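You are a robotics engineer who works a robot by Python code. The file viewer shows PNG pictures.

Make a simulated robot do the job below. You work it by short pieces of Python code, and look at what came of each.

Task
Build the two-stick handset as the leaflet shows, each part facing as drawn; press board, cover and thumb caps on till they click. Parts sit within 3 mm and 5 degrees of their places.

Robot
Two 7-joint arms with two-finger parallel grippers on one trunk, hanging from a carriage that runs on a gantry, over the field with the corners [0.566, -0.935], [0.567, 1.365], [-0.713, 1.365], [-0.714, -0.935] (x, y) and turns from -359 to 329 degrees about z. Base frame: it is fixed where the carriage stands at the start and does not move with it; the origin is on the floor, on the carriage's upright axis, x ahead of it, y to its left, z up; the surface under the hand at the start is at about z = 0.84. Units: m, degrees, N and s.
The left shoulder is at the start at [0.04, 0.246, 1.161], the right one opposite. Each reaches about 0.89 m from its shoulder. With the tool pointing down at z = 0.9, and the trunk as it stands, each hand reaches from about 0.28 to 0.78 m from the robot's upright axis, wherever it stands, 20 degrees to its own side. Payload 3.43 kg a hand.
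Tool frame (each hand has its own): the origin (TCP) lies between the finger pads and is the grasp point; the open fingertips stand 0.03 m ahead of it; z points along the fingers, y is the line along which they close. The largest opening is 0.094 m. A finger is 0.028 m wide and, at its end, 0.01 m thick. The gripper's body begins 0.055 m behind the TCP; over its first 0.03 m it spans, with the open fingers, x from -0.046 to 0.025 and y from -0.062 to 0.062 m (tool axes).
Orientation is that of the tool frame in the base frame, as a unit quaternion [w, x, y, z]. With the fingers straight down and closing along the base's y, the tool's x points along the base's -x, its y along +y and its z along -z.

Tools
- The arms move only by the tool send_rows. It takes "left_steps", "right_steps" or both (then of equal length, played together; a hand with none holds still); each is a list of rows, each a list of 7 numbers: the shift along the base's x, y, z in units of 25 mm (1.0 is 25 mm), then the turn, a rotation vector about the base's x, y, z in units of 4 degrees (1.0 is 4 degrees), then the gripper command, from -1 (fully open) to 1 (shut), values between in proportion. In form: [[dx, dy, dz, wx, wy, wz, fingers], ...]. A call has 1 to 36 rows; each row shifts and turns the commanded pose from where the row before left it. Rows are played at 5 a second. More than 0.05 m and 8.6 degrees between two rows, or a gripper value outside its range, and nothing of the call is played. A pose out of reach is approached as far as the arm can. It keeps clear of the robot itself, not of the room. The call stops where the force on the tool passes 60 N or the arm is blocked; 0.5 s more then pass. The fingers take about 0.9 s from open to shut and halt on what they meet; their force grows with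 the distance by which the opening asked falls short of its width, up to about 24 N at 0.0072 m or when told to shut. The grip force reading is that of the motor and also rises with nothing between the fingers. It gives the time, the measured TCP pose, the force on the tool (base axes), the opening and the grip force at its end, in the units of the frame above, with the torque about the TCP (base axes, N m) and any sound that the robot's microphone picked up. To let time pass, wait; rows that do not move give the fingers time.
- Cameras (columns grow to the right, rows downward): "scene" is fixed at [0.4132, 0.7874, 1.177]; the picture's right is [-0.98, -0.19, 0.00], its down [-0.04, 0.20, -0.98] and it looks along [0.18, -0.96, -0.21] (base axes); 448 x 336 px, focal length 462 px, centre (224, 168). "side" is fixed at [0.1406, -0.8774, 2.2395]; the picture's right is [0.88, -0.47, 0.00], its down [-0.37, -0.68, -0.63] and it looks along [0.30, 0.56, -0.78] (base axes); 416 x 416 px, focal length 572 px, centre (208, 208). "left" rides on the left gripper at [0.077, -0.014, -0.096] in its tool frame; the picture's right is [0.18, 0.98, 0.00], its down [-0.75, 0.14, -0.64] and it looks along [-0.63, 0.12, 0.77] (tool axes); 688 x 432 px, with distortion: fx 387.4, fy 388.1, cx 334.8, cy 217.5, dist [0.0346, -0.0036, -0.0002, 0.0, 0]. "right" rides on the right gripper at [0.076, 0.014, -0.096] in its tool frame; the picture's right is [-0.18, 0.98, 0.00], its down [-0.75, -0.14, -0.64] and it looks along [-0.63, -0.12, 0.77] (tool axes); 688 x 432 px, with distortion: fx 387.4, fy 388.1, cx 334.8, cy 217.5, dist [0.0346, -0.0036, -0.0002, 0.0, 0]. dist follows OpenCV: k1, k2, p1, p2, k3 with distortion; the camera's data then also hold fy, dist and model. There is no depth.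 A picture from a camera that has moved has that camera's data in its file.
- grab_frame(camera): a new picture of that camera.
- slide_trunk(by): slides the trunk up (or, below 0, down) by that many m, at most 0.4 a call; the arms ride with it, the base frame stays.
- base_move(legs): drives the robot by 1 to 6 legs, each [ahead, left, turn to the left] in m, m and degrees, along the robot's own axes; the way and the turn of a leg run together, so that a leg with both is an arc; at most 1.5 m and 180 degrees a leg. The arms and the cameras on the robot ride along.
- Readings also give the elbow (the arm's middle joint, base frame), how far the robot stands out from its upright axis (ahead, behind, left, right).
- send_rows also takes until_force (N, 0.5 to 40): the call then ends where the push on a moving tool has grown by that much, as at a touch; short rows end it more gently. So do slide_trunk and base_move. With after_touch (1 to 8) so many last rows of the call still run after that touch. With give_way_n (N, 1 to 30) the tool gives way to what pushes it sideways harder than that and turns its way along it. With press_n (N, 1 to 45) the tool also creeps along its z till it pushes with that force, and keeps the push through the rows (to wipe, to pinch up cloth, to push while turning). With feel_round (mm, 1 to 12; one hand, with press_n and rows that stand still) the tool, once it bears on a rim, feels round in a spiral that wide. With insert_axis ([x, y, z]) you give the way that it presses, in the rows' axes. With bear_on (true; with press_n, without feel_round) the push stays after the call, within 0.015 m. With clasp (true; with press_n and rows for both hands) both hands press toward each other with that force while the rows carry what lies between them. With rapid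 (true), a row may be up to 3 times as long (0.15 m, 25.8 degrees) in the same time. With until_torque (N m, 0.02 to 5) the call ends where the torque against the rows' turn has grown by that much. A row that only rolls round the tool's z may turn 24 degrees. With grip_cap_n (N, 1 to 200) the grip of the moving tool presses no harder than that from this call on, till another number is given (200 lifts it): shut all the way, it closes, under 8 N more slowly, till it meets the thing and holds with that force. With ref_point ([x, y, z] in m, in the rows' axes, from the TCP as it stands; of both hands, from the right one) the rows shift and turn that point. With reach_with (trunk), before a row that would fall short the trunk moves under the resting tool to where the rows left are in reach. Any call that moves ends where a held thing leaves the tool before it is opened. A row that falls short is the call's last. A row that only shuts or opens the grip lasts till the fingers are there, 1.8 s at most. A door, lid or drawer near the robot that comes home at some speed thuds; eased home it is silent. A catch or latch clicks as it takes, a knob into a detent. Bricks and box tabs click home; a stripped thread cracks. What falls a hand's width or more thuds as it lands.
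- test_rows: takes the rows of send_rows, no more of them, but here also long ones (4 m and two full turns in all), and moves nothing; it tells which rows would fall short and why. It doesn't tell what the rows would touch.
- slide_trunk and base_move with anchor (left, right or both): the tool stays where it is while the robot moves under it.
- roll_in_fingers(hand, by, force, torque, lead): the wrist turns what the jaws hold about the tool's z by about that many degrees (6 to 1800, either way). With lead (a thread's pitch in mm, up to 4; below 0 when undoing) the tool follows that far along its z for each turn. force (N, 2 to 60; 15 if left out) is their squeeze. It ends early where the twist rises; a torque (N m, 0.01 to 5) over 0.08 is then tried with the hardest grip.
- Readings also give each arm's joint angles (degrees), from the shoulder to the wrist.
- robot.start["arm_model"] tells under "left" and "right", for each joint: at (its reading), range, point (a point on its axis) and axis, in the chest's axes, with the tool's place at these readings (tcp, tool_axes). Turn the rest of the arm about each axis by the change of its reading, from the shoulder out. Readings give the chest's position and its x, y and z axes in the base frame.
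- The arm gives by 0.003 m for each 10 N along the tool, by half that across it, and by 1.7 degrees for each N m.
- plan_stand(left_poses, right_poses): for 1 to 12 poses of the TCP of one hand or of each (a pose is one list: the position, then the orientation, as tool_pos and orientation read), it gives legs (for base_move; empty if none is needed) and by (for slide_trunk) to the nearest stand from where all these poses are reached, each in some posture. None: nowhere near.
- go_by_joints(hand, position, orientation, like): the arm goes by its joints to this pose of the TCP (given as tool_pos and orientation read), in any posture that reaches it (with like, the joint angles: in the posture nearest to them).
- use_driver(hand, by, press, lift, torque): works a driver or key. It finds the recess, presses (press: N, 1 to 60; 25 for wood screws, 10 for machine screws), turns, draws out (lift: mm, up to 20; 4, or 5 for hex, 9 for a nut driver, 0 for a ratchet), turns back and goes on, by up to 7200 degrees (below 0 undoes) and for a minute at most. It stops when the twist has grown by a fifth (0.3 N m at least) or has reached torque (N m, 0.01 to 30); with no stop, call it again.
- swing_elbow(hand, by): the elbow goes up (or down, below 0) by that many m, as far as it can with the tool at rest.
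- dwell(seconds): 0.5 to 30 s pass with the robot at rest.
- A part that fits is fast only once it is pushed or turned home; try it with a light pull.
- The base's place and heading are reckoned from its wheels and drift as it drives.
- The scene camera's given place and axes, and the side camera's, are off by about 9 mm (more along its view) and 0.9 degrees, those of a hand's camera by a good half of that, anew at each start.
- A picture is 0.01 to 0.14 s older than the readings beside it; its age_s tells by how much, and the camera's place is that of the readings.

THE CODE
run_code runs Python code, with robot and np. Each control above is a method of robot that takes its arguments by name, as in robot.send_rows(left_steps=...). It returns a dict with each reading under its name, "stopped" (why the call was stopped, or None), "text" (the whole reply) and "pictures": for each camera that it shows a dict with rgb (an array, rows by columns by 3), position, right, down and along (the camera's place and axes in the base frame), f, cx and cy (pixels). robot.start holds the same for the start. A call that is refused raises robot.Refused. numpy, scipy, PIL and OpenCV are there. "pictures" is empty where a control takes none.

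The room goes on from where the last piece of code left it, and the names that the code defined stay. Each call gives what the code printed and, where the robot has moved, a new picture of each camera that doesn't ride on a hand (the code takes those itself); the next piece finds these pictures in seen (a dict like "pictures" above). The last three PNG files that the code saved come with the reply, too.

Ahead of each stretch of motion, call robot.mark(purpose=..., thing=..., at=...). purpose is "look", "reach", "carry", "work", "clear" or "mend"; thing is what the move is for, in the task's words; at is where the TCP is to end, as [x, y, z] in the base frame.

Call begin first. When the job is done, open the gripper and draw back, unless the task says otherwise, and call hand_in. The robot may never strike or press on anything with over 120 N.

Request:
begin()

```text
The code runs in /workdir/runs/start0.
t: 0.0
left_tool_pos: [0.5911, 0.2481, 1.1572]
left_orientation: [-0.001, 0.0, 1.0, 0.001]
left_contact_force: [0.5, 1.3, 0.5]
left_moment: [0.03, 0.0, 0.01]
left_opening: 0.0937
left_gripper_force: 0.1
left_joint angles: [135.1, 12.1, -141.6, 60.6, -83.6, 56.1, 120.6]
left_elbow: [0.2958, 0.2991, 1.3811]
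right_tool_pos: [0.6076, -0.2115, 1.1502]
right_orientation: [0.0, 0.0, 1.0, 0.0]
right_contact_force: [-0.7, -0.3, -0.3]
right_moment: [-0.01, 0.05, 0.03]
right_opening: 0.0939
right_gripper_force: 0.1
right_joint angles: [131.7, 5.0, -143.8, 53.0, -83.6, 60.7, 120.2]
right_elbow: [0.3064, -0.256, 1.3661]
trunk travel left (down, up): [-0.474, 0.307]
robot x, y, heading: [-0.0009, -0.0009, 0.0]
stands out: [0.661, 0.094, 0.379, 0.337]
chest position: [-0.0002, 0.0016, 1.1621]
chest axes: [[1.0, 0.0, 0.0], [0.0, 1.0, 0.0], [0.0, 0.0, 1.0]]
at 0 s; pictures: scene, side
```

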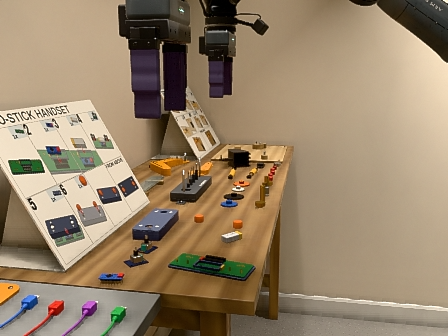

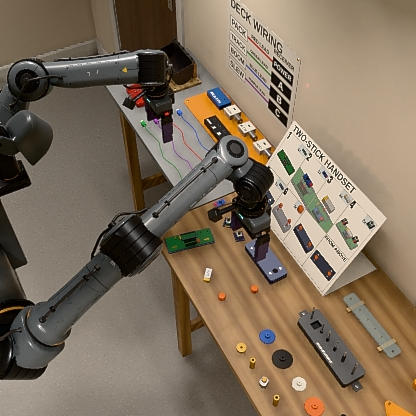

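```python
from PIL import Image
import cv2, json
print(robot.start.keys())
print(robot.start['arm_model'])
P={}
for c in ['scene','side','left','right']:
    r=robot.grab_frame(camera=c)
    p=r['pictures'][c]; P[c]=p
    print(c,{k:v for k,v in p.items() if k!='rgb'})
def save(img,name,s=1):
    im=Image.fromarray(np.asarray(img).astype(np.uint8))
    if s!=1: im=im.resize((int(im.width*s),int(im.height*s)),Image.BICUBIC)
    im.save(name)
save(P['left']['rgb'],'l.png',2);save(P['right']['rgb'],'r.png',2);save(P['scene']['rgb'],'s.png',3)
```

```text
dict_keys(['stopped', 'text', 't', 'left_tool_pos', 'left_orientation', 'left_contact_force', 'left_moment', 'left_opening', 'left_gripper_force', 'left_joint angles', 'left_elbow', 'right_tool_pos', 'right_orientation', 'right_contact_force', 'right_moment', 'right_opening', 'right_gripper_force', 'right_joint angles', 'right_elbow', 'trunk travel left (down, up)', 'robot x, y, heading', 'stands out', 'chest position', 'chest axes', 'pictures', 'arm_model'])
{'left': {'at': [135.06, 12.07, -141.64, 60.58, -83.65, 56.11, 120.55], 'range': [[-66.0, 170.0], [-23.0, 147.0], [-147.0, 147.0], [2.0, 144.0], [-84.0, 84.0], [-115.0, 115.0], [-172.0, 172.0]], 'point': [[0.04, 0.1732, 0.0], [0.04, 0.2462, 0.0], [0.1102, 0.2674, 0.0704], [0.2943, 0.298, 0.2201], [0.5586, 0.1925, 0.2283], [0.5915, 0.2484, 0.1847], [0.5915, 0.2484, 0.1297]], 'axis': [[0.0, -1.0, 0.0], [-0.7078, 0.0, 0.7064], [-0.6908, -0.2091, -0.6922], [0.3235, 0.7667, -0.5545], [-0.2841, -0.4802, -0.8298], [-0.8612, 0.5082, 0.0008], [0.0009, 0.0, 1.0]], 'slides': [False, False, False, False, False, False, False], 'tcp': [0.5914, 0.2484, -0.0053], 'tool_axes': [[-1.0, -0.0002, 0.0009], [-0.0002, 1.0, 0.0], [-0.0009, 0.0, -1.0]]}, 'right': {'at': [131.71, 4.97, -143.83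, 52.95, -83.65, 60.65, 120.23], 'range': [[-66.0, 170.0], [-23.0, 147.0], [-147.0, 147.0], [2.0, 144.0], [-84.0, 84.0], [-115.0, 115.0], [-172.0, 172.0]], 'point': [[0.04, -0.1732, 0.0], [0.04, -0.2462, 0.0], [0.1156, -0.255, 0.0674], [0.3099, -0.2571, 0.2068], [0.5745, -0.1523, 0.2187], [0.6087, -0.2112, 0.1804], [0.6087, -0.2112, 0.1254]], 'axis': [[0.0, -1.0, 0.0], [0.6654, 0.0, -0.7465], [0.7437, -0.0866, 0.6629], [-0.3405, 0.8042, 0.4871], [0.2469, -0.4234, 0.8717], [0.864, 0.5035, -0.0002], [-0.0002, -0.0001, -1.0]], 'slides': [False, False, False, False, False, False, False], 'tcp': [0.6087, -0.2112, -0.0096], 'tool_axes': [[-1.0, 0.0, 0.0002], [0.0, 1.0, -0.0001], [-0.0002, -0.0001, -1.0]]}}
scene {'position': array([0.4132, 0.7874, 1.177 ]), 'right': array([-0.9826, -0.1855,  0.    ]), 'down': array([-0.0386,  0.2045, -0.9781]), 'along': array([ 0.1814, -0.9611, -0.2081]), 'f': 461.6, 'cx': 224.0, 'cy': 168.0, 'age_s': 0.129}
side {'position': array([ 0.1406, -0.8774,  2.2395]), 'right': array([ 0.8801, -0.4747,  0.    ]), 'down': array([-0.3679, -0.6822, -0.6319]), 'along': array([ 0.3   ,  0.5561, -0.7751]), 'f': 571.5, 'cx': 208.0, 'cy': 208.0, 'age_s': 0.114}
left {'position': array([0.5154, 0.2337, 1.2511]), 'right': array([-0.183 ,  0.9831,  0.0026]), 'down': array([0.7547, 0.1387, 0.6412]), 'along': array([ 0.63  ,  0.1193, -0.7674]), 'f': 387.4, 'cx': 334.8, 'cy': 217.5, 'fy': 388.1, 'dist': array([ 0.0346, -0.0036, -0.0002,  0.    ,  0.    ]), 'model': 'radial', 'age_s': 0.114}
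right {'position': array([ 0.5326, -0.1976,  1.2472]), 'right': array([ 0.1842,  0.9829, -0.    ]), 'down': array([ 0.7536, -0.1412,  0.642 ]), 'along': array([ 0.631 , -0.1183, -0.7667]), 'f': 387.4, 'cx': 334.8, 'cy': 217.5, 'fy': 388.1, 'dist': array([ 0.0346, -0.0036, -0.0002,  0.    ,  0.    ]), 'model': 'radial', 'age_s': 0.117}
at 0 s; pictures: l.png, r.png, s.png
```

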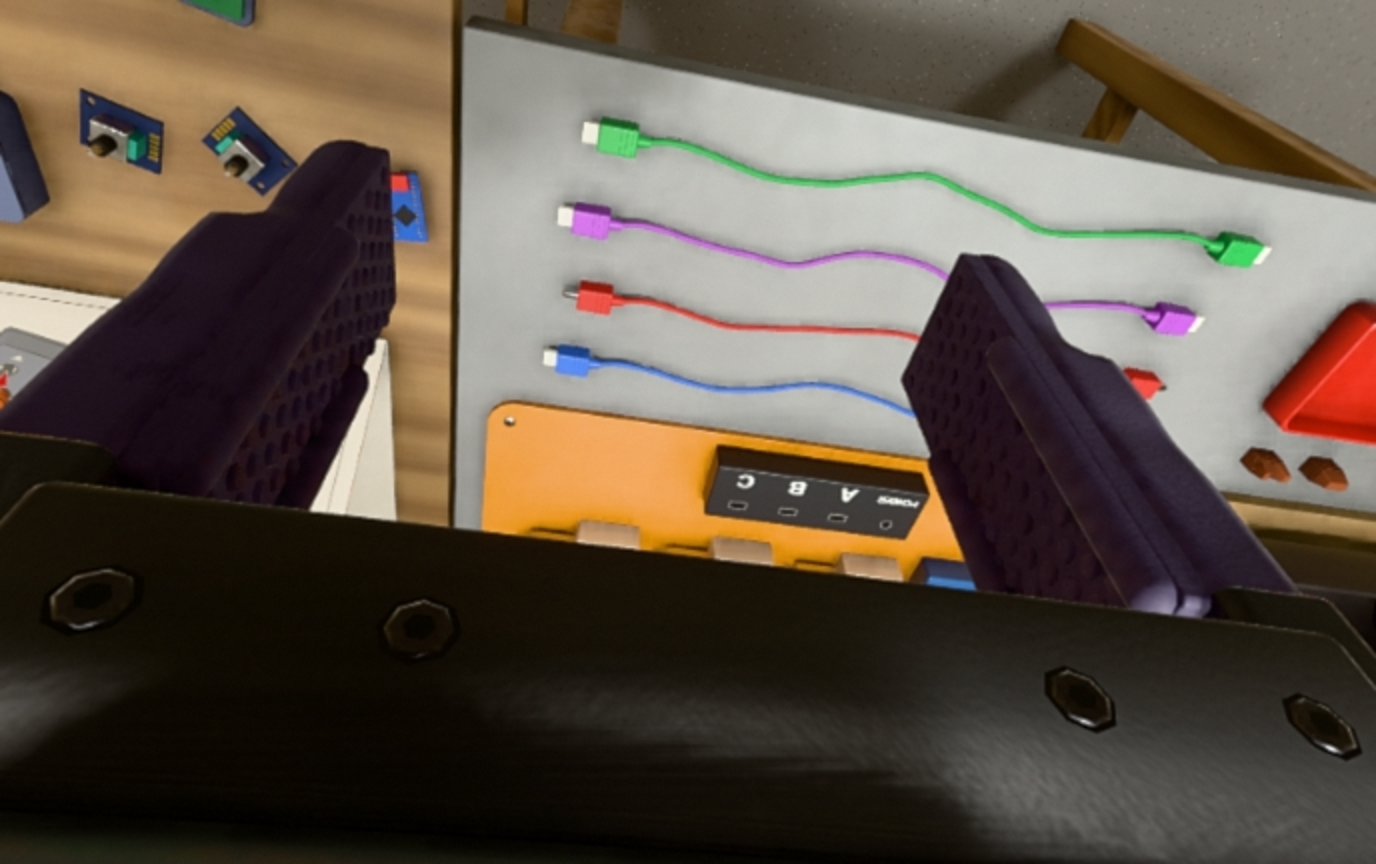

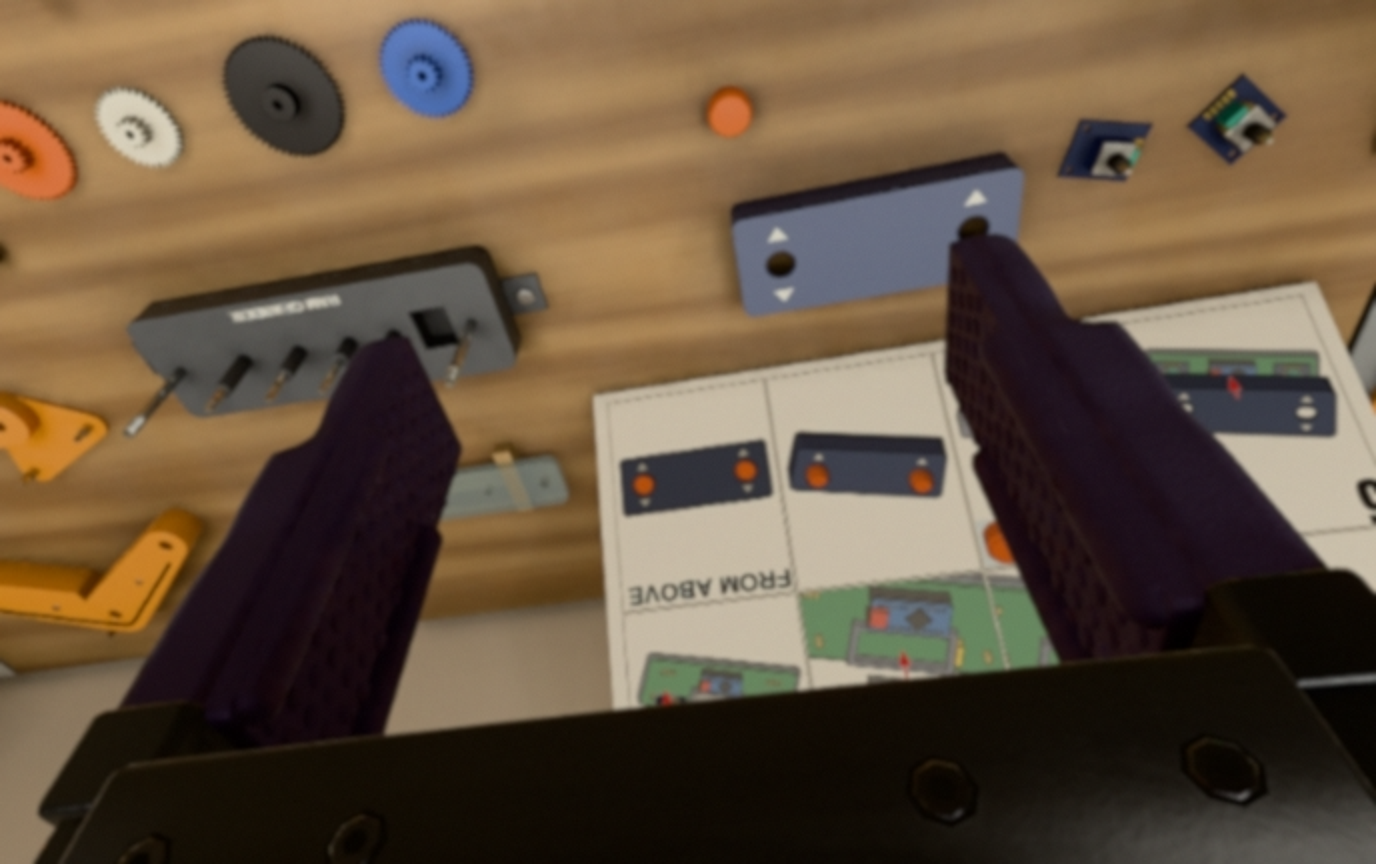

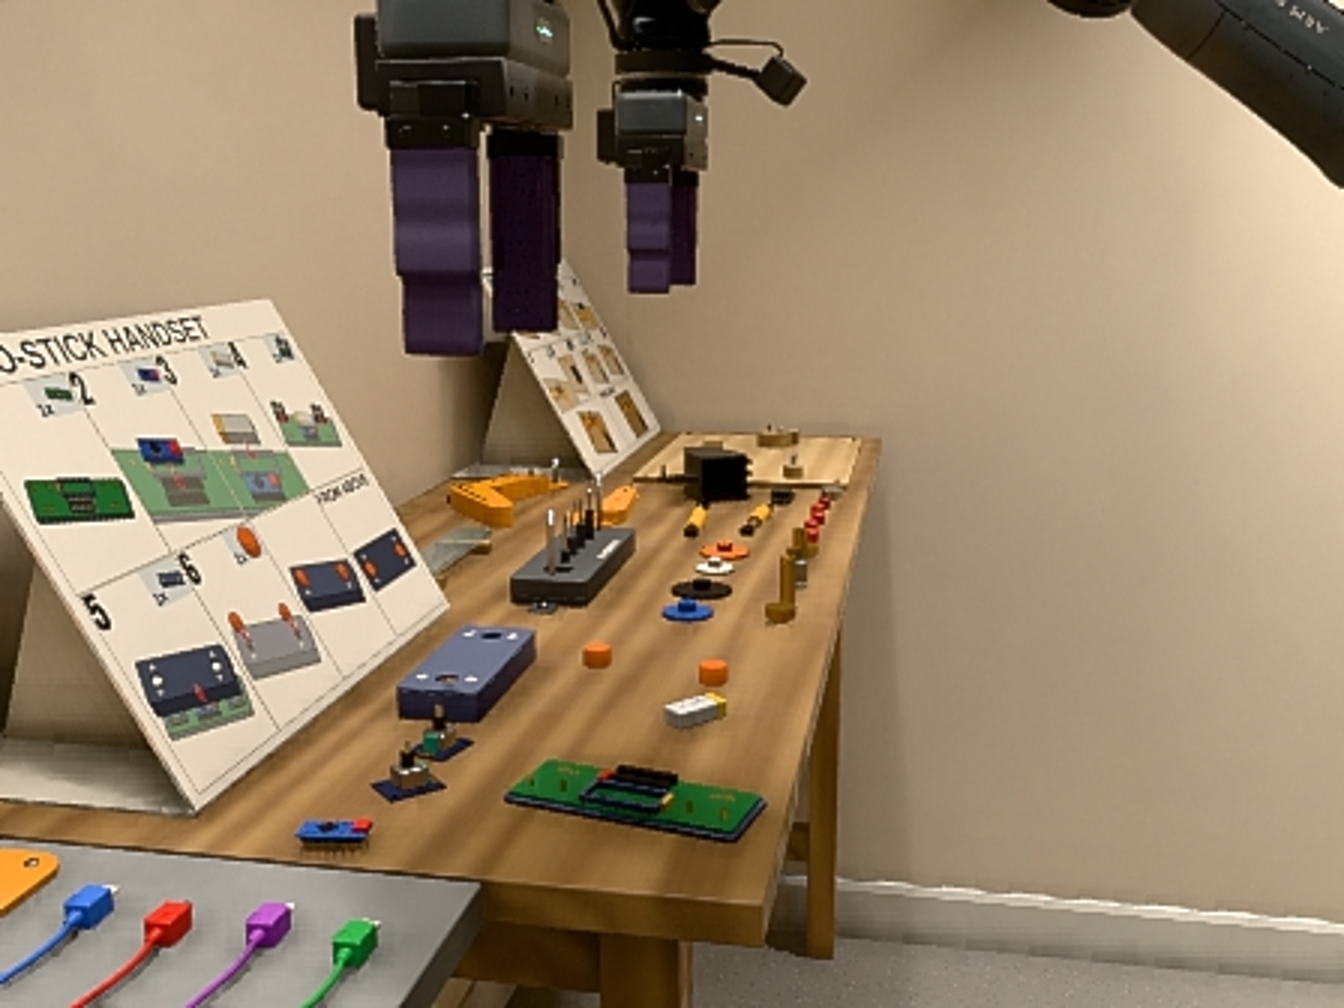

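```python
def grab(c,n=1):
    ps=[robot.grab_frame(camera=c)['pictures'][c] for i in range(n)]
    p=dict(ps[-1]); p['rgb']=np.mean([q['rgb'].astype(float) for q in ps],axis=0)
    return p
def ray(p,u,v):
    fx=p['f'];fy=p.get('fy',fx)
    if 'dist' in p:
        K=np.array([[fx,0,p['cx']],[0,fy,p['cy']],[0,0,1]])
        x,y=cv2.undistortPoints(np.array([[[u,v]]],float),K,np.array(p['dist']))[0,0]
    else: x=(u-p['cx'])/fx;y=(v-p['cy'])/fy
    d=x*np.array(p['right'])+y*np.array(p['down'])+np.array(p['along'])
    return np.array(p['position']),d/np.linalg.norm(d)
def onz(p,u,v,z):
    o,d=ray(p,u,v); return o+d*(z-o[2])/d[2]
def proj(p,X):
    X=np.asarray(X,float)-np.array(p['position'])
    z=X@np.array(p['along']);x=X@np.array(p['right'])/z;y=X@np.array(p['down'])/z
    if 'dist' in p:
        k1,k2,p1,p2,k3=p['dist'];r2=x*x+y*y;k=1+k1*r2+k2*r2*r2+k3*r2**3
        x,y=x*k+2*p1*x*y+p2*(r2+2*x*x),y*k+p1*(r2+2*y*y)+2*p2*x*y
    return np.stack([x*p['f']+p['cx'],y*p.get('fy',p['f'])+p['cy']],-1)
def tri(*obs):
    A=np.zeros((3,3));b=np.zeros(3);rs=[]
    for p,u,v in obs:
        o,d=ray(p,u,v);M=np.eye(3)-np.outer(d,d);A+=M;b+=M@o;rs.append((o,M))
    X=np.linalg.solve(A,b);return X,[round(float(np.linalg.norm(M@(X-o))),4) for o,M in rs]
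def crop(p,u0,v0,u1,v1,s,name):
    im=np.clip(p['rgb'],0,255).astype(np.uint8)[v0:v1,u0:u1]
    im=cv2.resize(im,None,fx=s,fy=s,interpolation=cv2.INTER_CUBIC)
    Image.fromarray(im).save(name)
for c in ['scene','side','left','right']: P[c]=grab(c,6)
crop(P['scene'],0,90,160,280,7,'a.png')
crop(P['side'],255,110,400,300,7,'b.png')
crop(P['side'],155,190,300,310,8,'c.png')
np.set_printoptions(precision=4,suppress=True)
for n,(u,v) in dict(base=(212,265),blue=(111,278),j1=(136,262),j2=(146,249),cover=(156,224),batt=(232,238),cap1=(199,219),cap2=(237,224),lf1=(65,270),lf2=(150,203)).items():
    print(n,onz(P['scene'],u,v,0.845))
for n,(u,v) in dict(base=(190,240),batt=(208,274),cap1=(254,289),cap2=(222,296),lf2=(323,296)).items():
    print(n,onz(P['side'],u,v,0.845))
```

```text
base [0.5728 0.0543 0.845 ]
blue [0.7238 0.135  0.845 ]
j1 [0.7074 0.0667 0.845 ]
j2 [0.711  0.0059 0.845 ]
cover [ 0.7398 -0.1361  0.845 ]
batt [ 0.5609 -0.0819  0.845 ]
cap1 [ 0.6551 -0.1876  0.845 ]
cap2 [ 0.5646 -0.1692  0.845 ]
lf1 [0.8134 0.1206 0.845 ]
lf2 [ 0.8084 -0.2898  0.845 ]
base [0.5736 0.0394 0.845 ]
batt [ 0.564  -0.0925  0.845 ]
cap1 [ 0.6546 -0.1981  0.845 ]
cap2 [ 0.564 -0.175  0.845]
lf2 [ 0.8127 -0.3091  0.845 ]
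at 0 s; pictures: a.png, b.png, c.png
```

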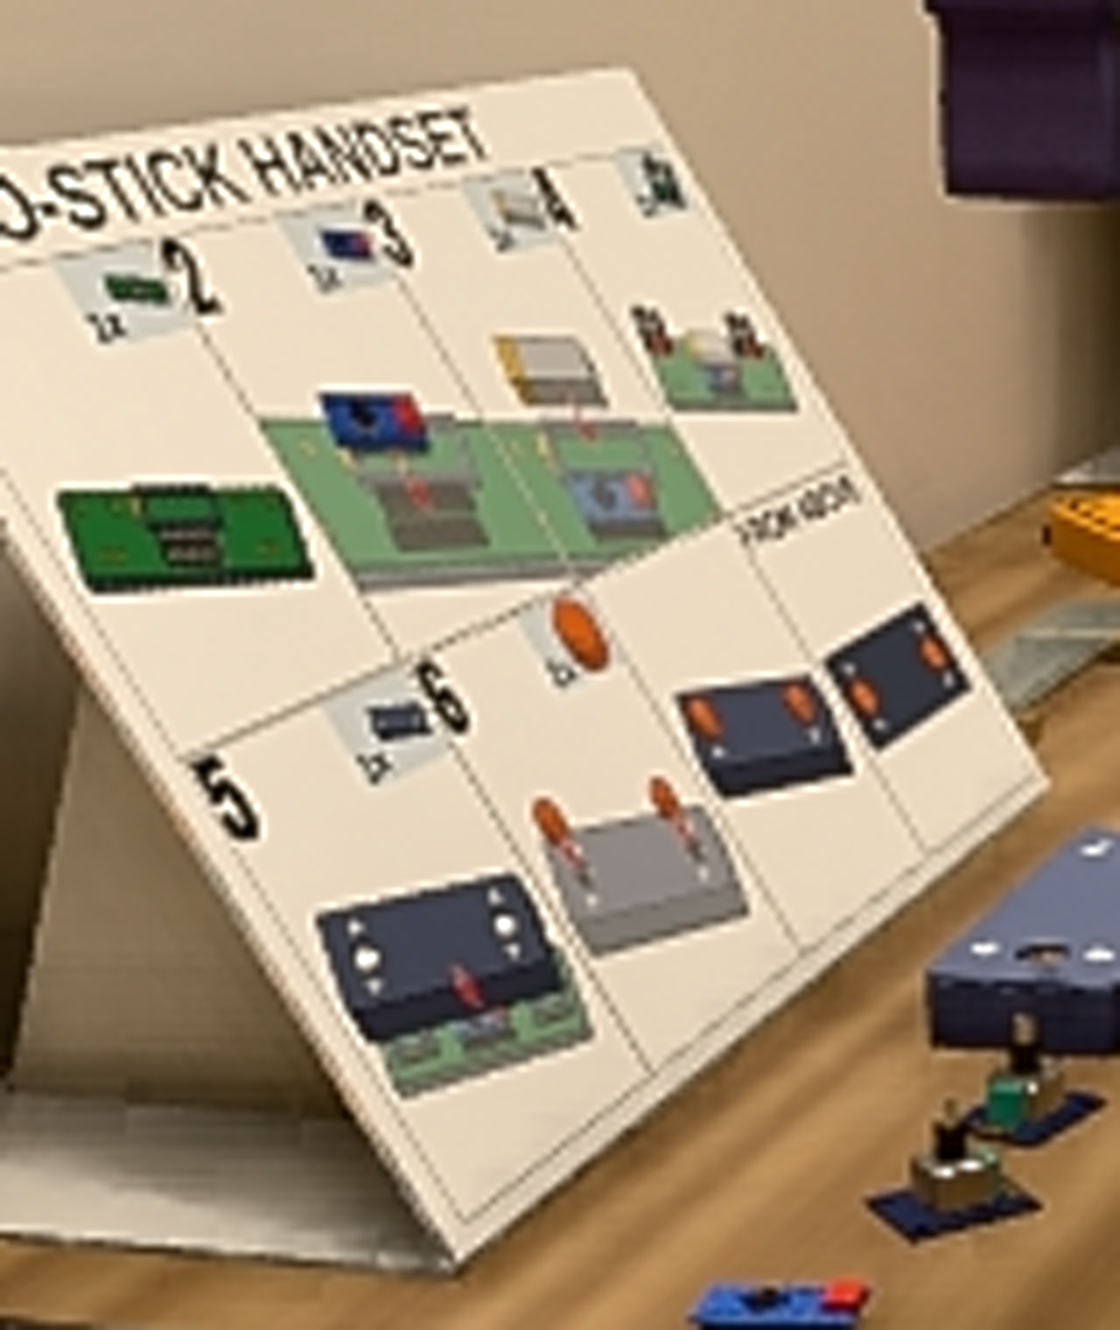

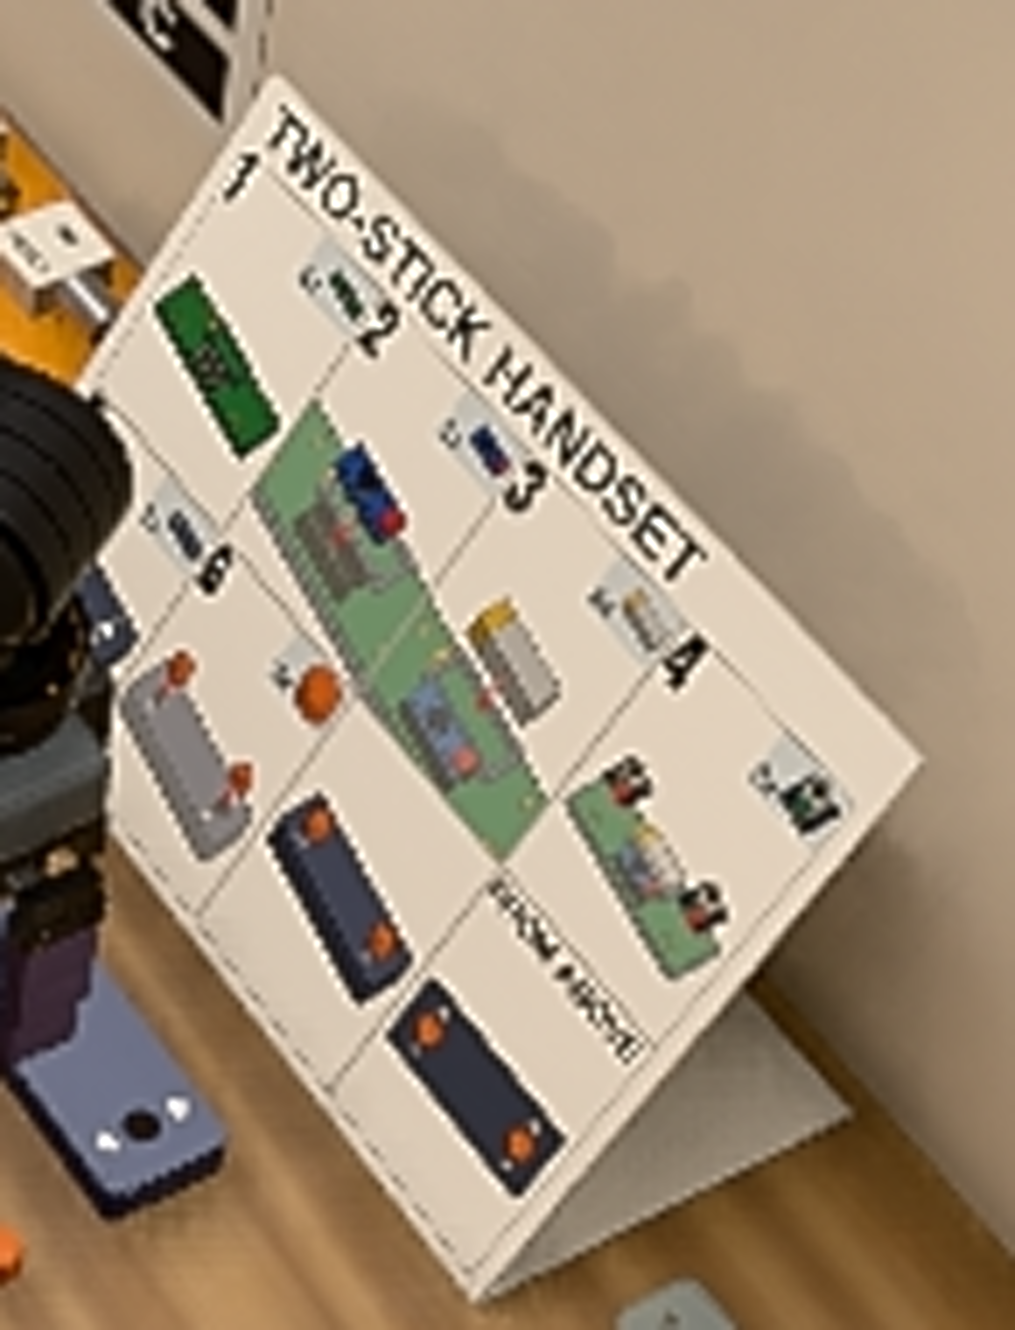

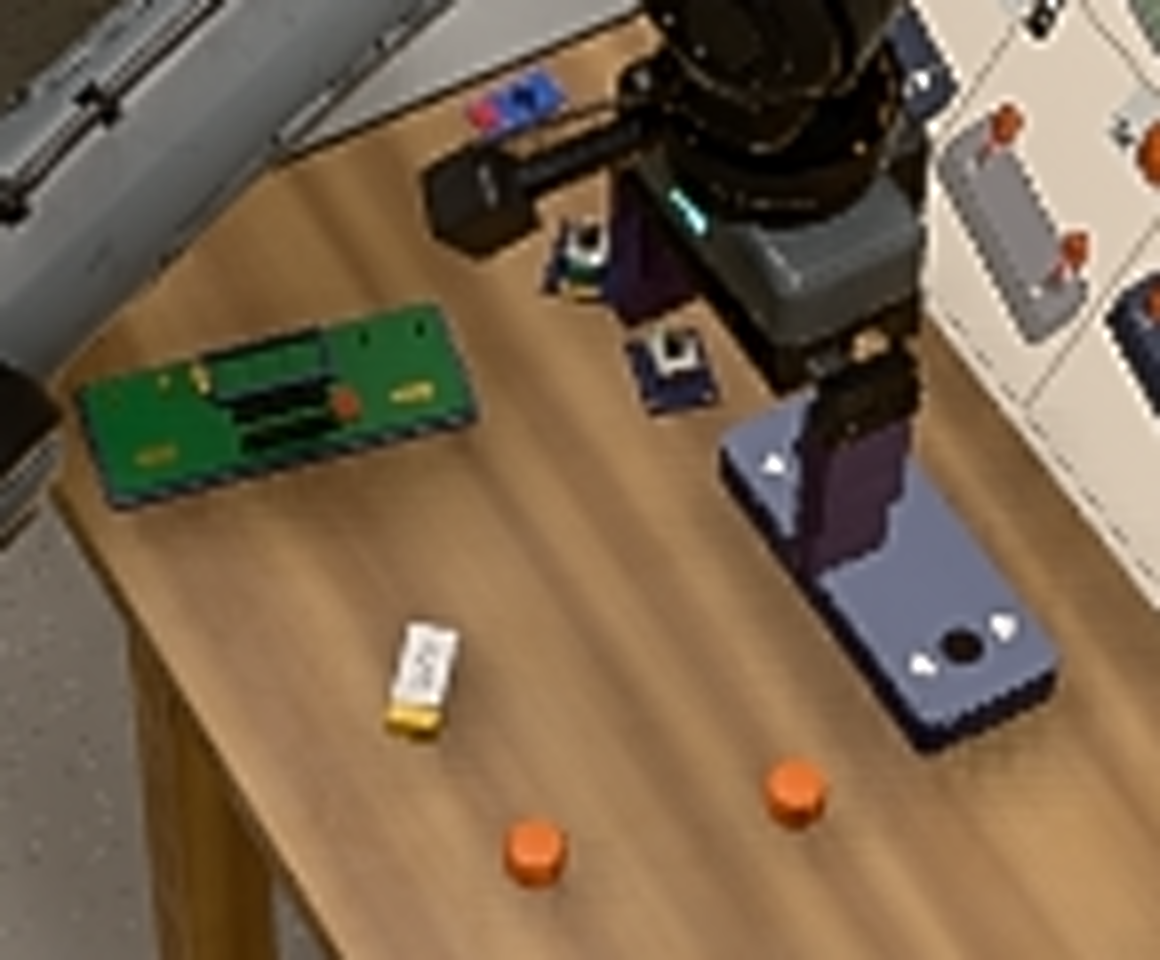

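```python
from scipy.spatial.transform import Rotation as Rot
def q2R(q): return Rot.from_quat([q[1],q[2],q[3],q[0]])
def R2q(R):
    q=R.as_quat(); return [q[3],q[0],q[1],q[2]]
R0=q2R([0,0,1,0])
def Ry(yaw,pitch=0): return Rot.from_euler('z',yaw,degrees=True)*Rot.from_euler('y',-pitch,degrees=True)*R0
sd=lambda u,v:(P['side'],155+(u+.5)/8-.5,190+(v+.5)/8-.5)
sc=lambda u,v:(P['scene'],(u+.5)/3-.5,(v+.5)/3-.5)
L=lambda u,v:(P['left'],(u+.5)/2-.5,(v+.5)/2-.5)
Rr=lambda u,v:(P['right'],(u+.5)/2-.5,(v+.5)/2-.5)
for uv in [(75,387),(438,302),(478,405),(115,498)]: print('base',onz(*sd(*uv),0.846))
print('cap1',tri(sd(796,785),sc(597,649),Rr(730,113)))
print('j1 tip',tri(L(232,168),Rr(1267,139),sc(406,745)))
print('j2 tip',tri(L(97,149),Rr(1127,169),sc(438,708)))
print('j1 corner',tri(L(238,106),Rr(1242,75)),tri(L(202,139),Rr(1188,126)),tri(L(263,196),Rr(1231,163)))
print('j2 corner',tri(L(80,89),Rr(1081,119)),tri(L(163,121),Rr(1152,123)))
print('blue',onz(*sd(470,122),0.85),onz(*sd(560,88),0.85),onz(*L(418,171),0.85),onz(*L(429,240),0.85))
print('batt',onz(*sd(412,725),0.85),onz(*sd(433,626),0.85))
print('cover',[onz(*Rr(*uv),0.865) for uv in [(731,222),(1024,166),(748,317)]])
print('leaf top', tri((P['side'],255+922/7,110+760/7),(P['scene'],628/7,90+68/7)))
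print('leaf bot', tri((P['side'],255+474/7,110+1298/7),(P['scene'],1048/7,90+782/7),Rr(594,396)))
def rows_between(p0,y0,p1,y1,n,g):
    d=(np.array(p1)-np.array(p0))/n/0.025
    return [[*d,0,0,(y1-y0)/n/4,g]]*n
for sh in [(0.12,-0.2),(0.16,-0.15),(0.1,-0.25)]:
    o=np.array([sh[0],sh[1],0])
    way=[((0.53,0.05,1.0),-15),((0.724,0.13,0.875),0),((0.57,0.03,0.89),-195),((0.56,-0.085,0.875),-130),((0.575,0.06,0.88),-195),((0.71,0.0,0.88),-260),((0.62,0.03,0.88),-105),((0.71,0.065,0.88),-130),((0.52,0.06,0.88),-105),((0.73,-0.11,0.88),-90),((0.573,0.045,0.89),-15),((0.655,-0.19,0.875),-50)]
    rows=[];p=np.array(robot.start['left_tool_pos']);y=0
    for q,yy in way:
        q=np.array(q)-o; rows+=rows_between(p,y,q,yy,1,-1);p=q;y=yy
    for k in (9,):
        try: print(sh,robot.test_rows(left_steps=rows[:k])['text'])
        except Exception as e: print(e)
print(robot.plan_stand(left_poses=[[*q,*R2q(Ry(y))] for q,y in way])['text'])
```

```text
base [0.5076 0.0829 0.846 ]
base [0.6473 0.0533 0.846 ]
base [0.6374 0.0034 0.846 ]
base [0.4987 0.03   0.846 ]
cap1 (array([ 0.6582, -0.1939,  0.8491]), [0.0033, 0.0011, 0.0038])
j1 tip (array([0.7098, 0.0521, 0.8677]), [0.0098, 0.0068, 0.0045])
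j2 tip (array([ 0.7119, -0.0088,  0.8687]), [0.0096, 0.0063, 0.0046])
j1 corner (array([0.6838, 0.0471, 0.8492]), [0.007, 0.007]) (array([0.7032, 0.0273, 0.8508]), [0.0067, 0.0067]) (array([0.7276, 0.0526, 0.8508]), [0.006, 0.006])
j2 corner (array([ 0.6892, -0.0241,  0.8515]), [0.0067, 0.0067]) (array([0.6981, 0.0102, 0.8505]), [0.007, 0.007])
blue [0.6993 0.123  0.85  ] [0.7391 0.1214 0.85  ] [0.6921 0.1339 0.85  ] [0.7303 0.1388 0.85  ]
batt [ 0.5478 -0.111   0.85  ] [ 0.5743 -0.0777  0.85  ]
cover [array([ 0.7105, -0.1986,  0.865 ]), array([ 0.7089, -0.0527,  0.865 ]), array([ 0.7689, -0.1967,  0.865 ])]
leaf top (array([ 0.9636, -0.3056,  1.1023]), [0.0012, 0.0012])
leaf bot (array([ 0.8165, -0.3042,  0.8443]), [0.0035, 0.0021, 0.0054])
(0.12, -0.2) every row is in reach
(0.16, -0.15) every row is in reach
(0.1, -0.25) every row is in reach
legs: [[0.15, -0.15, 0.0]]
by: 0.0
at 0 s; pictures: scene, side
```

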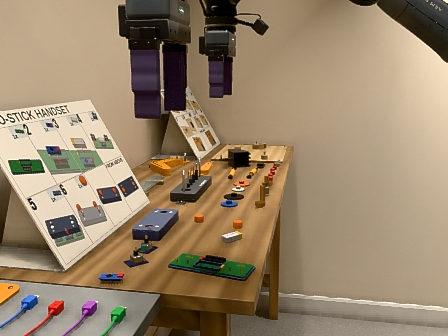

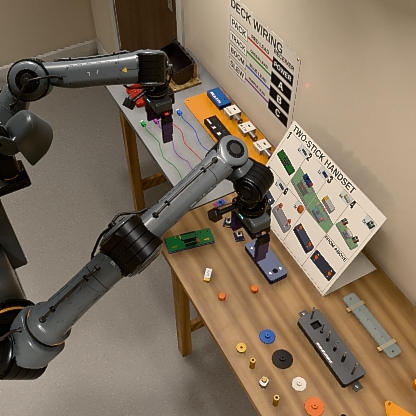

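```python
robot.mark(purpose='reach',thing='blue board',at=[0.72,0.058,1.157])
S=robot.base_move(legs=[[0.13,-0.19,0]])
print(S['text'])
def shot(n=4,c='left'):
    rs=[robot.grab_frame(camera=c) for i in range(n)]
    p=dict(rs[-1]['pictures'][c]); p['rgb']=np.mean([r['pictures'][c]['rgb'].astype(float) for r in rs],axis=0)
    p['keys']=list(rs[-1].keys())
    r=rs[-1] if c+'_tool_pos' in rs[-1] else S
    p['tp']=np.array(r[c+'_tool_pos']);p['tq']=np.array(r[c+'_orientation'])
    return p
V={}
V['l0']=P['left'];V['l0']['tp']=np.array(robot.start['left_tool_pos']);V['l0']['tq']=np.array(robot.start['left_orientation'])
V['l1']=shot();print(V['l1']['keys'])
save(V['l1']['rgb'][::-1,::-1],'l.png',2)
```

```text
t: 1.6
left_tool_pos: [0.7222, 0.0605, 1.1566]
left_orientation: [0.0, -0.004, 1.0, 0.0]
left_contact_force: [0.1, -0.9, 0.7]
left_moment: [0.05, 0.02, 0.0]
left_opening: 0.0937
left_gripper_force: 0.0
left_joint angles: [135.0, 12.0, -141.7, 60.5, -83.7, 56.2, 120.5]
left_elbow: [0.4221, 0.1089, 1.3821]
right_tool_pos: [0.7432, -0.4, 1.1521]
right_orientation: [0.0, -0.006, 1.0, 0.0]
right_contact_force: [-0.3, -0.3, 0.5]
right_moment: [0.05, 0.04, 0.01]
right_opening: 0.0939
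right_gripper_force: 0.1
right_joint angles: [131.7, 5.0, -143.9, 52.9, -83.7, 60.8, 120.2]
right_elbow: [0.4434, -0.4449, 1.3685]
trunk travel left (down, up): [-0.474, 0.307]
robot x, y, heading: [0.1297, -0.1914, 0.6]
stands out: [0.662, 0.094, 0.378, 0.338]
chest position: [0.1319, -0.1926, 1.162]
chest axes: [[1.0, 0.0088, 0.0011], [-0.0088, 1.0, -0.0016], [-0.0011, 0.0016, 1.0]]
['stopped', 'text', 'taken', 'pictures']
at 2 s; pictures: scene, side, l.png
```

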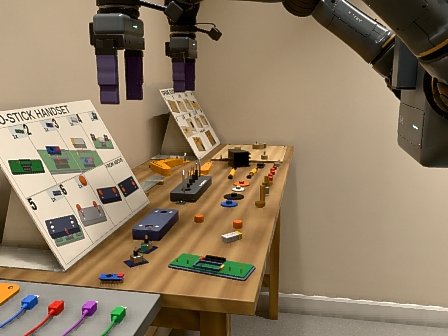

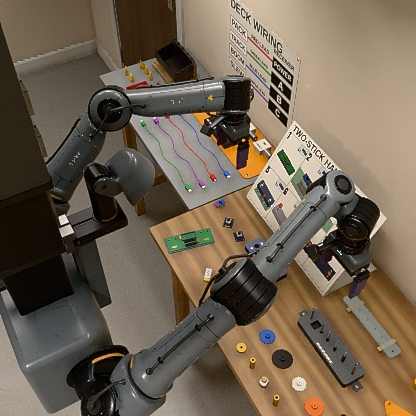

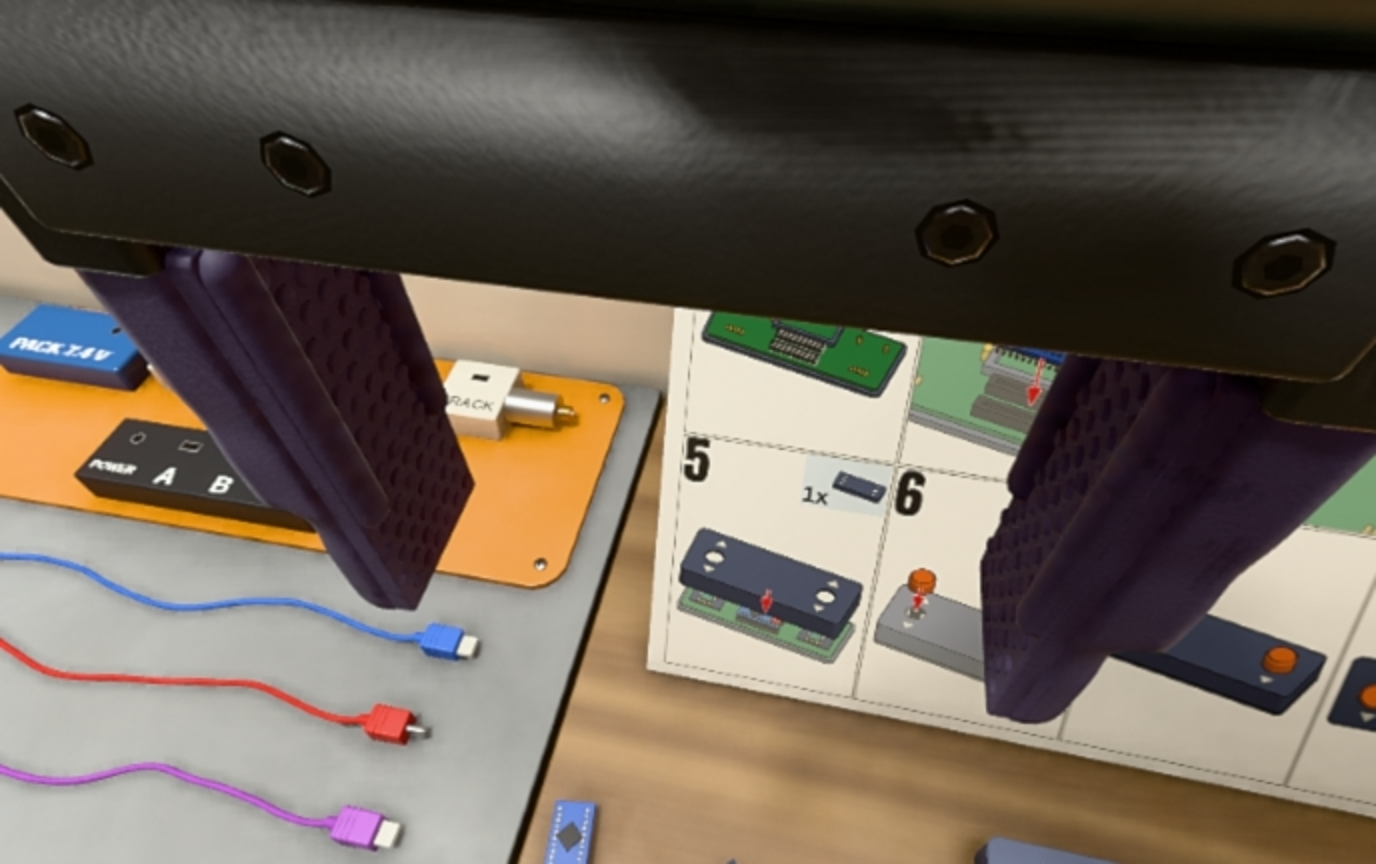

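```python
def cropf(p,u0,v0,u1,v1,s,name):
    im=np.clip(p['rgb'],0,255).astype(np.uint8)[::-1,::-1][v0:v1,u0:u1]
    Image.fromarray(cv2.resize(im,None,fx=s,fy=s,interpolation=cv2.INTER_LANCZOS4)).save(name)
cropf(V['l1'],330,230,450,340,9,'a.png')
cropf(V['l1'],340,150,540,230,7,'b.png')
pr=grab('right',6);save(pr['rgb'][::-1,::-1],'r.png',2)
```

```text
at 2 s; pictures: a.png, b.png, r.png
```

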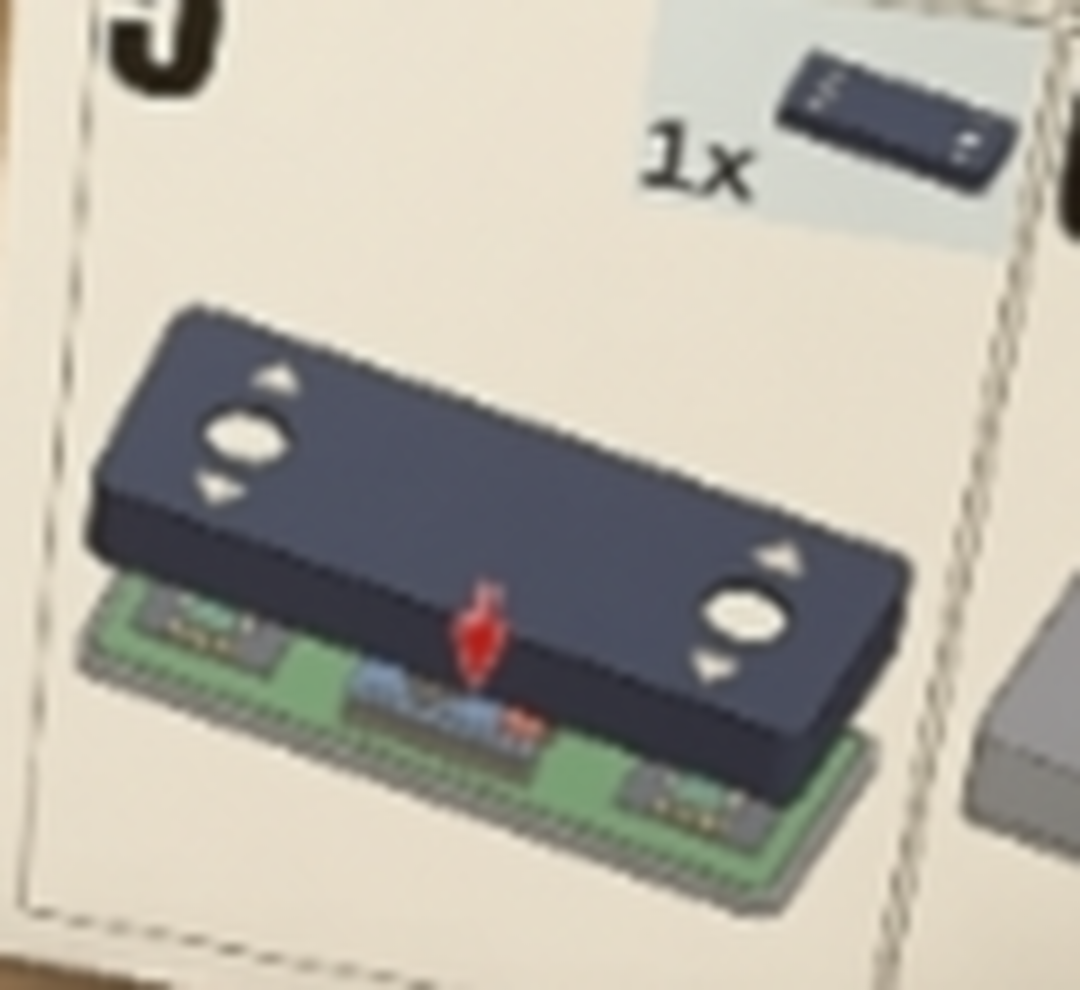

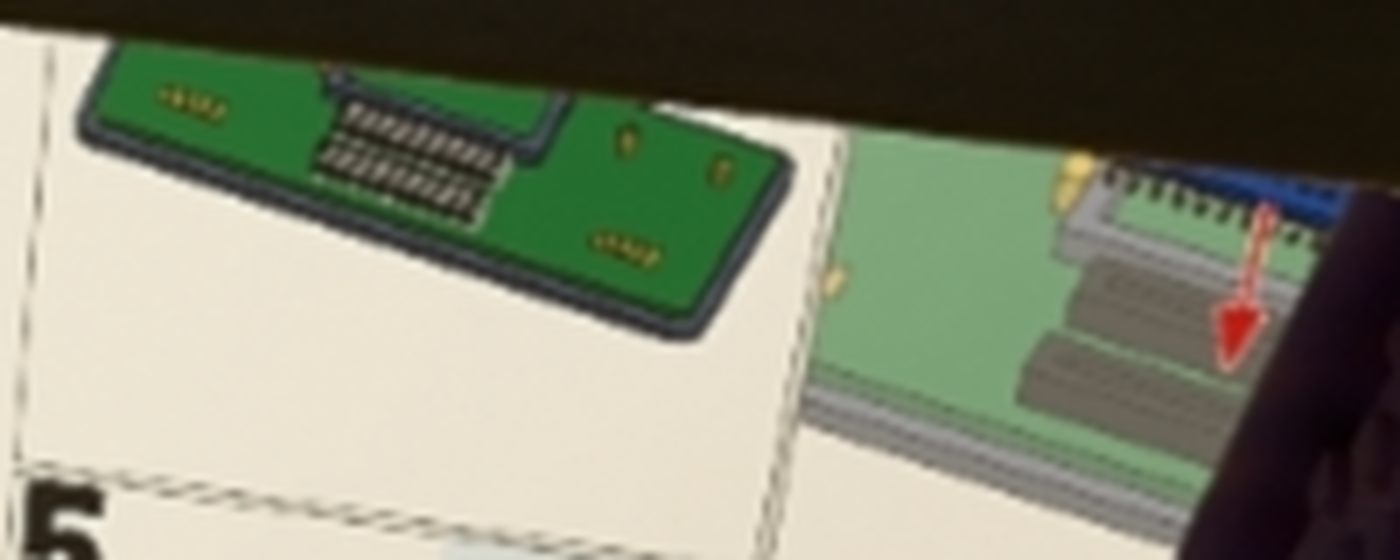

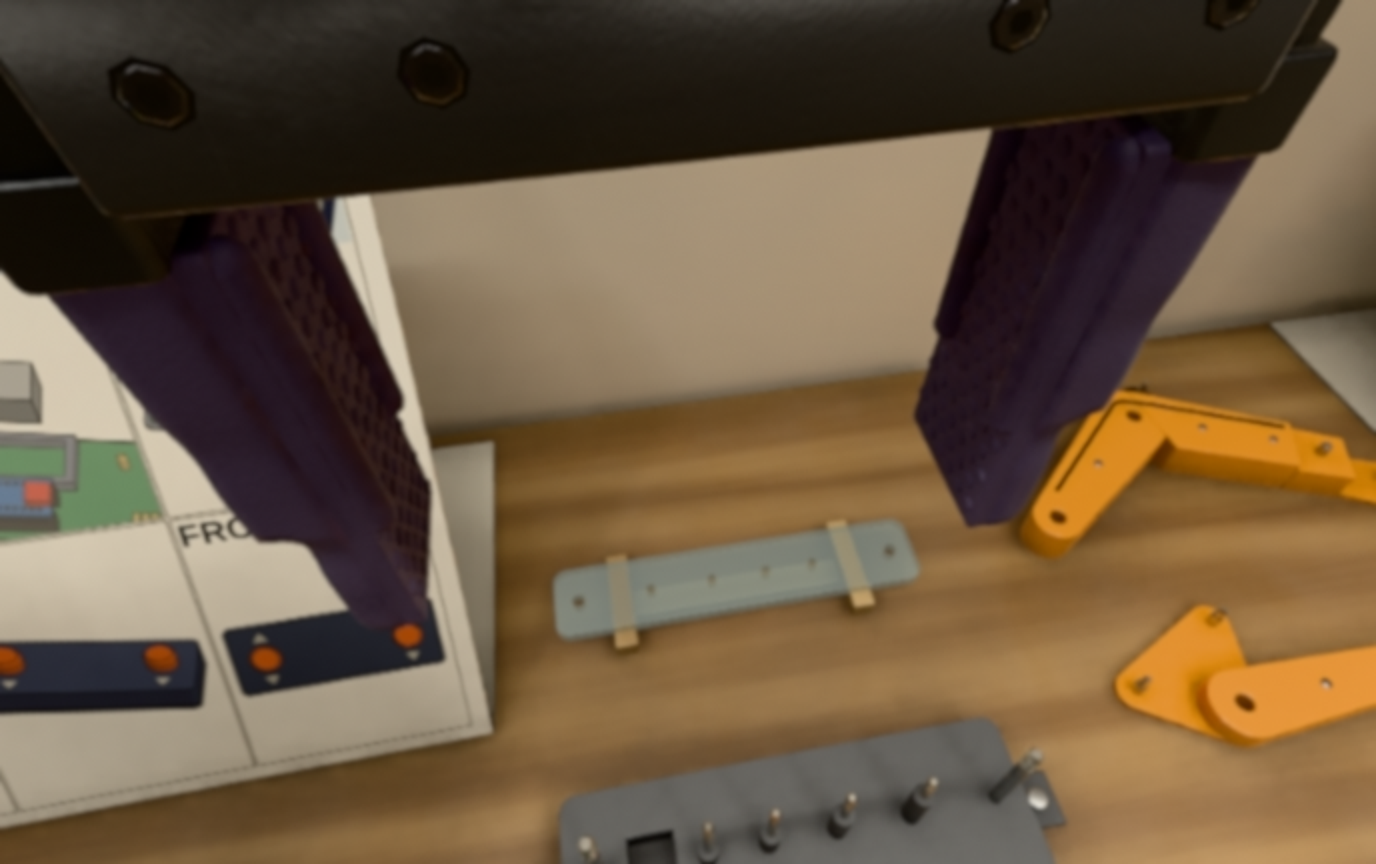

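```python
G=lambda w: float(np.clip(1-2*w/0.094,-1,1))
gcur=-1.0
def yawof(S):
    R=q2R(S['left_orientation']);x=-R.as_matrix()[:,0];y=np.degrees(np.arctan2(x[1],x[0]))
    return y+360*round((ycur-y)/360)
ycur=0.0
def brief(S):
    R=q2R(S['left_orientation']);z=R.as_matrix()[:,2]
    print('t',S['t'],'pos',S['left_tool_pos'],'yaw %.2f'%yawof(S),'tilt',np.degrees(z[:2]).round(2),'F',S['left_contact_force'],'M',S['left_moment'],'open',S['left_opening'],'gf',S['left_gripper_force'],'stop',S['stopped'])
    print('  q',S['left_joint angles'])
    std=('t:','left_','right_','trunk','robot x','stands','chest')
    for l in S['text'].split('\n'):
        if not l.startswith(std): print('  >>',l)
def plan(ways,g=None,vmax=0.035,wmax=8.0,ease=True,nmin=2,g_at=0.0):
    """ways: list of (pos,yaw); rounded polyline from the measured pose"""
    p0=np.array(S['left_tool_pos']);Rm=q2R(S['left_orientation']);y0=yawof(S)
    pts=np.array([[*p0,y0]]+[[*p,y] for p,y in ways],float)
    if len(pts)>2:   # round the corners
        out=[pts[0]]
        for i in range(1,len(pts)-1):
            a,b,c=pts[i-1],pts[i],pts[i+1]
            la=np.linalg.norm((b-a)[:3])+1e-9;lc=np.linalg.norm((c-b)[:3])+1e-9
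            r=min(0.02,0.4*la,0.4*lc)
            A=b+(a-b)*r/la;C=b+(c-b)*r/lc
            for t in np.linspace(0,1,9): out.append((1-t)**2*A+2*t*(1-t)*b+t*t*C)
        out.append(pts[-1]);pts=np.array(out)
    d=np.diff(pts,axis=0);cost=np.maximum(np.linalg.norm(d[:,:3],axis=1)/vmax,abs(d[:,3])/wmax)+1e-9
    s=np.r_[0,np.cumsum(cost)]
    n=max(nmin,int(np.ceil(s[-1]+(1.6 if ease else 0))))
    w=np.ones(n)
    if ease and n>=4: w[0]=w[-1]=0.4;w[1]=w[-2]=0.8
    u=np.cumsum(w)/w.sum()*s[-1]
    q=np.stack([np.interp(u,s,pts[:,k]) for k in range(4)],1)
    E=(Rm*Ry(y0).inv()).as_rotvec()
    rows=[];pp=p0;Rp=Rm
    g1=gcur if g is None else g
    for i,x in enumerate(q):
        f=u[i]/s[-1]
        Rn=Rot.from_rotvec(E*(1-f))*Ry(x[3])
        gi=g1 if f>=g_at else gcur
        rows.append([*((x[:3]-pp)/0.025),*(np.degrees((Rn*Rp.inv()).as_rotvec())/4),gi]);pp=x[:3];Rp=Rn
    return [[float(v) for v in r] for r in rows]
LOG=[]
def send(rows,show=True,**kw):
    global S,gcur,ycur
    for i in range(0,len(rows),36):
        S=robot.send_rows(left_steps=rows[i:i+36],**kw);LOG.append(S)
        ycur+=sum(r[5] for r in rows[i:i+36])*4;ycur=yawof(S)
        gcur=rows[i:i+36][-1][6]
        if S['stopped']:break
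    if show: brief(S)
    return S
def go(ways,g=None,kw={},**k): return send(plan(ways,g,**k),**kw)
def view(name,fn='l.png'):
    V[name]=shot(); save(V[name]['rgb'][::-1,::-1],fn,2); return V[name]
print(robot.test_rows(left_steps=plan([((0.72,0.09,1.10),-90),((0.72,0.115,1.05),-150),((0.72,0.125,0.94),-176)]))['text'])
robot.mark(purpose='reach',thing='blue board',at=[0.72,0.125,0.94])
go([((0.715,0.085,1.09),-95)]);view('l2','a.png')
go([((0.715,0.11,1.04),-150)]);view('l3','b.png')
```

```text
every row is in reach
t 4.7 pos [0.7137, 0.0855, 1.0899] yaw -95.27 tilt [0.01 0.16] F [-0.3, -0.8, -0.5] M [0.0, -0.03, 0.0] open 0.0937 gf 0.0 stop None
  q [135.2, 20.2, -142.9, 75.5, -69.5, 48.3, 38.3]
  >> left joints allow a turn about the tool's z of: [210.0, -140.0]
t 6.8 pos [0.7146, 0.1104, 1.0399] yaw -149.98 tilt [-0.03  0.11] F [-0.1, -1.0, -0.1] M [0.01, -0.02, 0.01] open 0.0937 gf 0.0 stop None
  q [129.3, 25.9, -138.9, 76.6, -70.3, 40.3, -18.0]
  >> left joints allow a turn about the tool's z of: [160.0, -190.0]
at 7 s; pictures: scene, side, a.png, b.png
```

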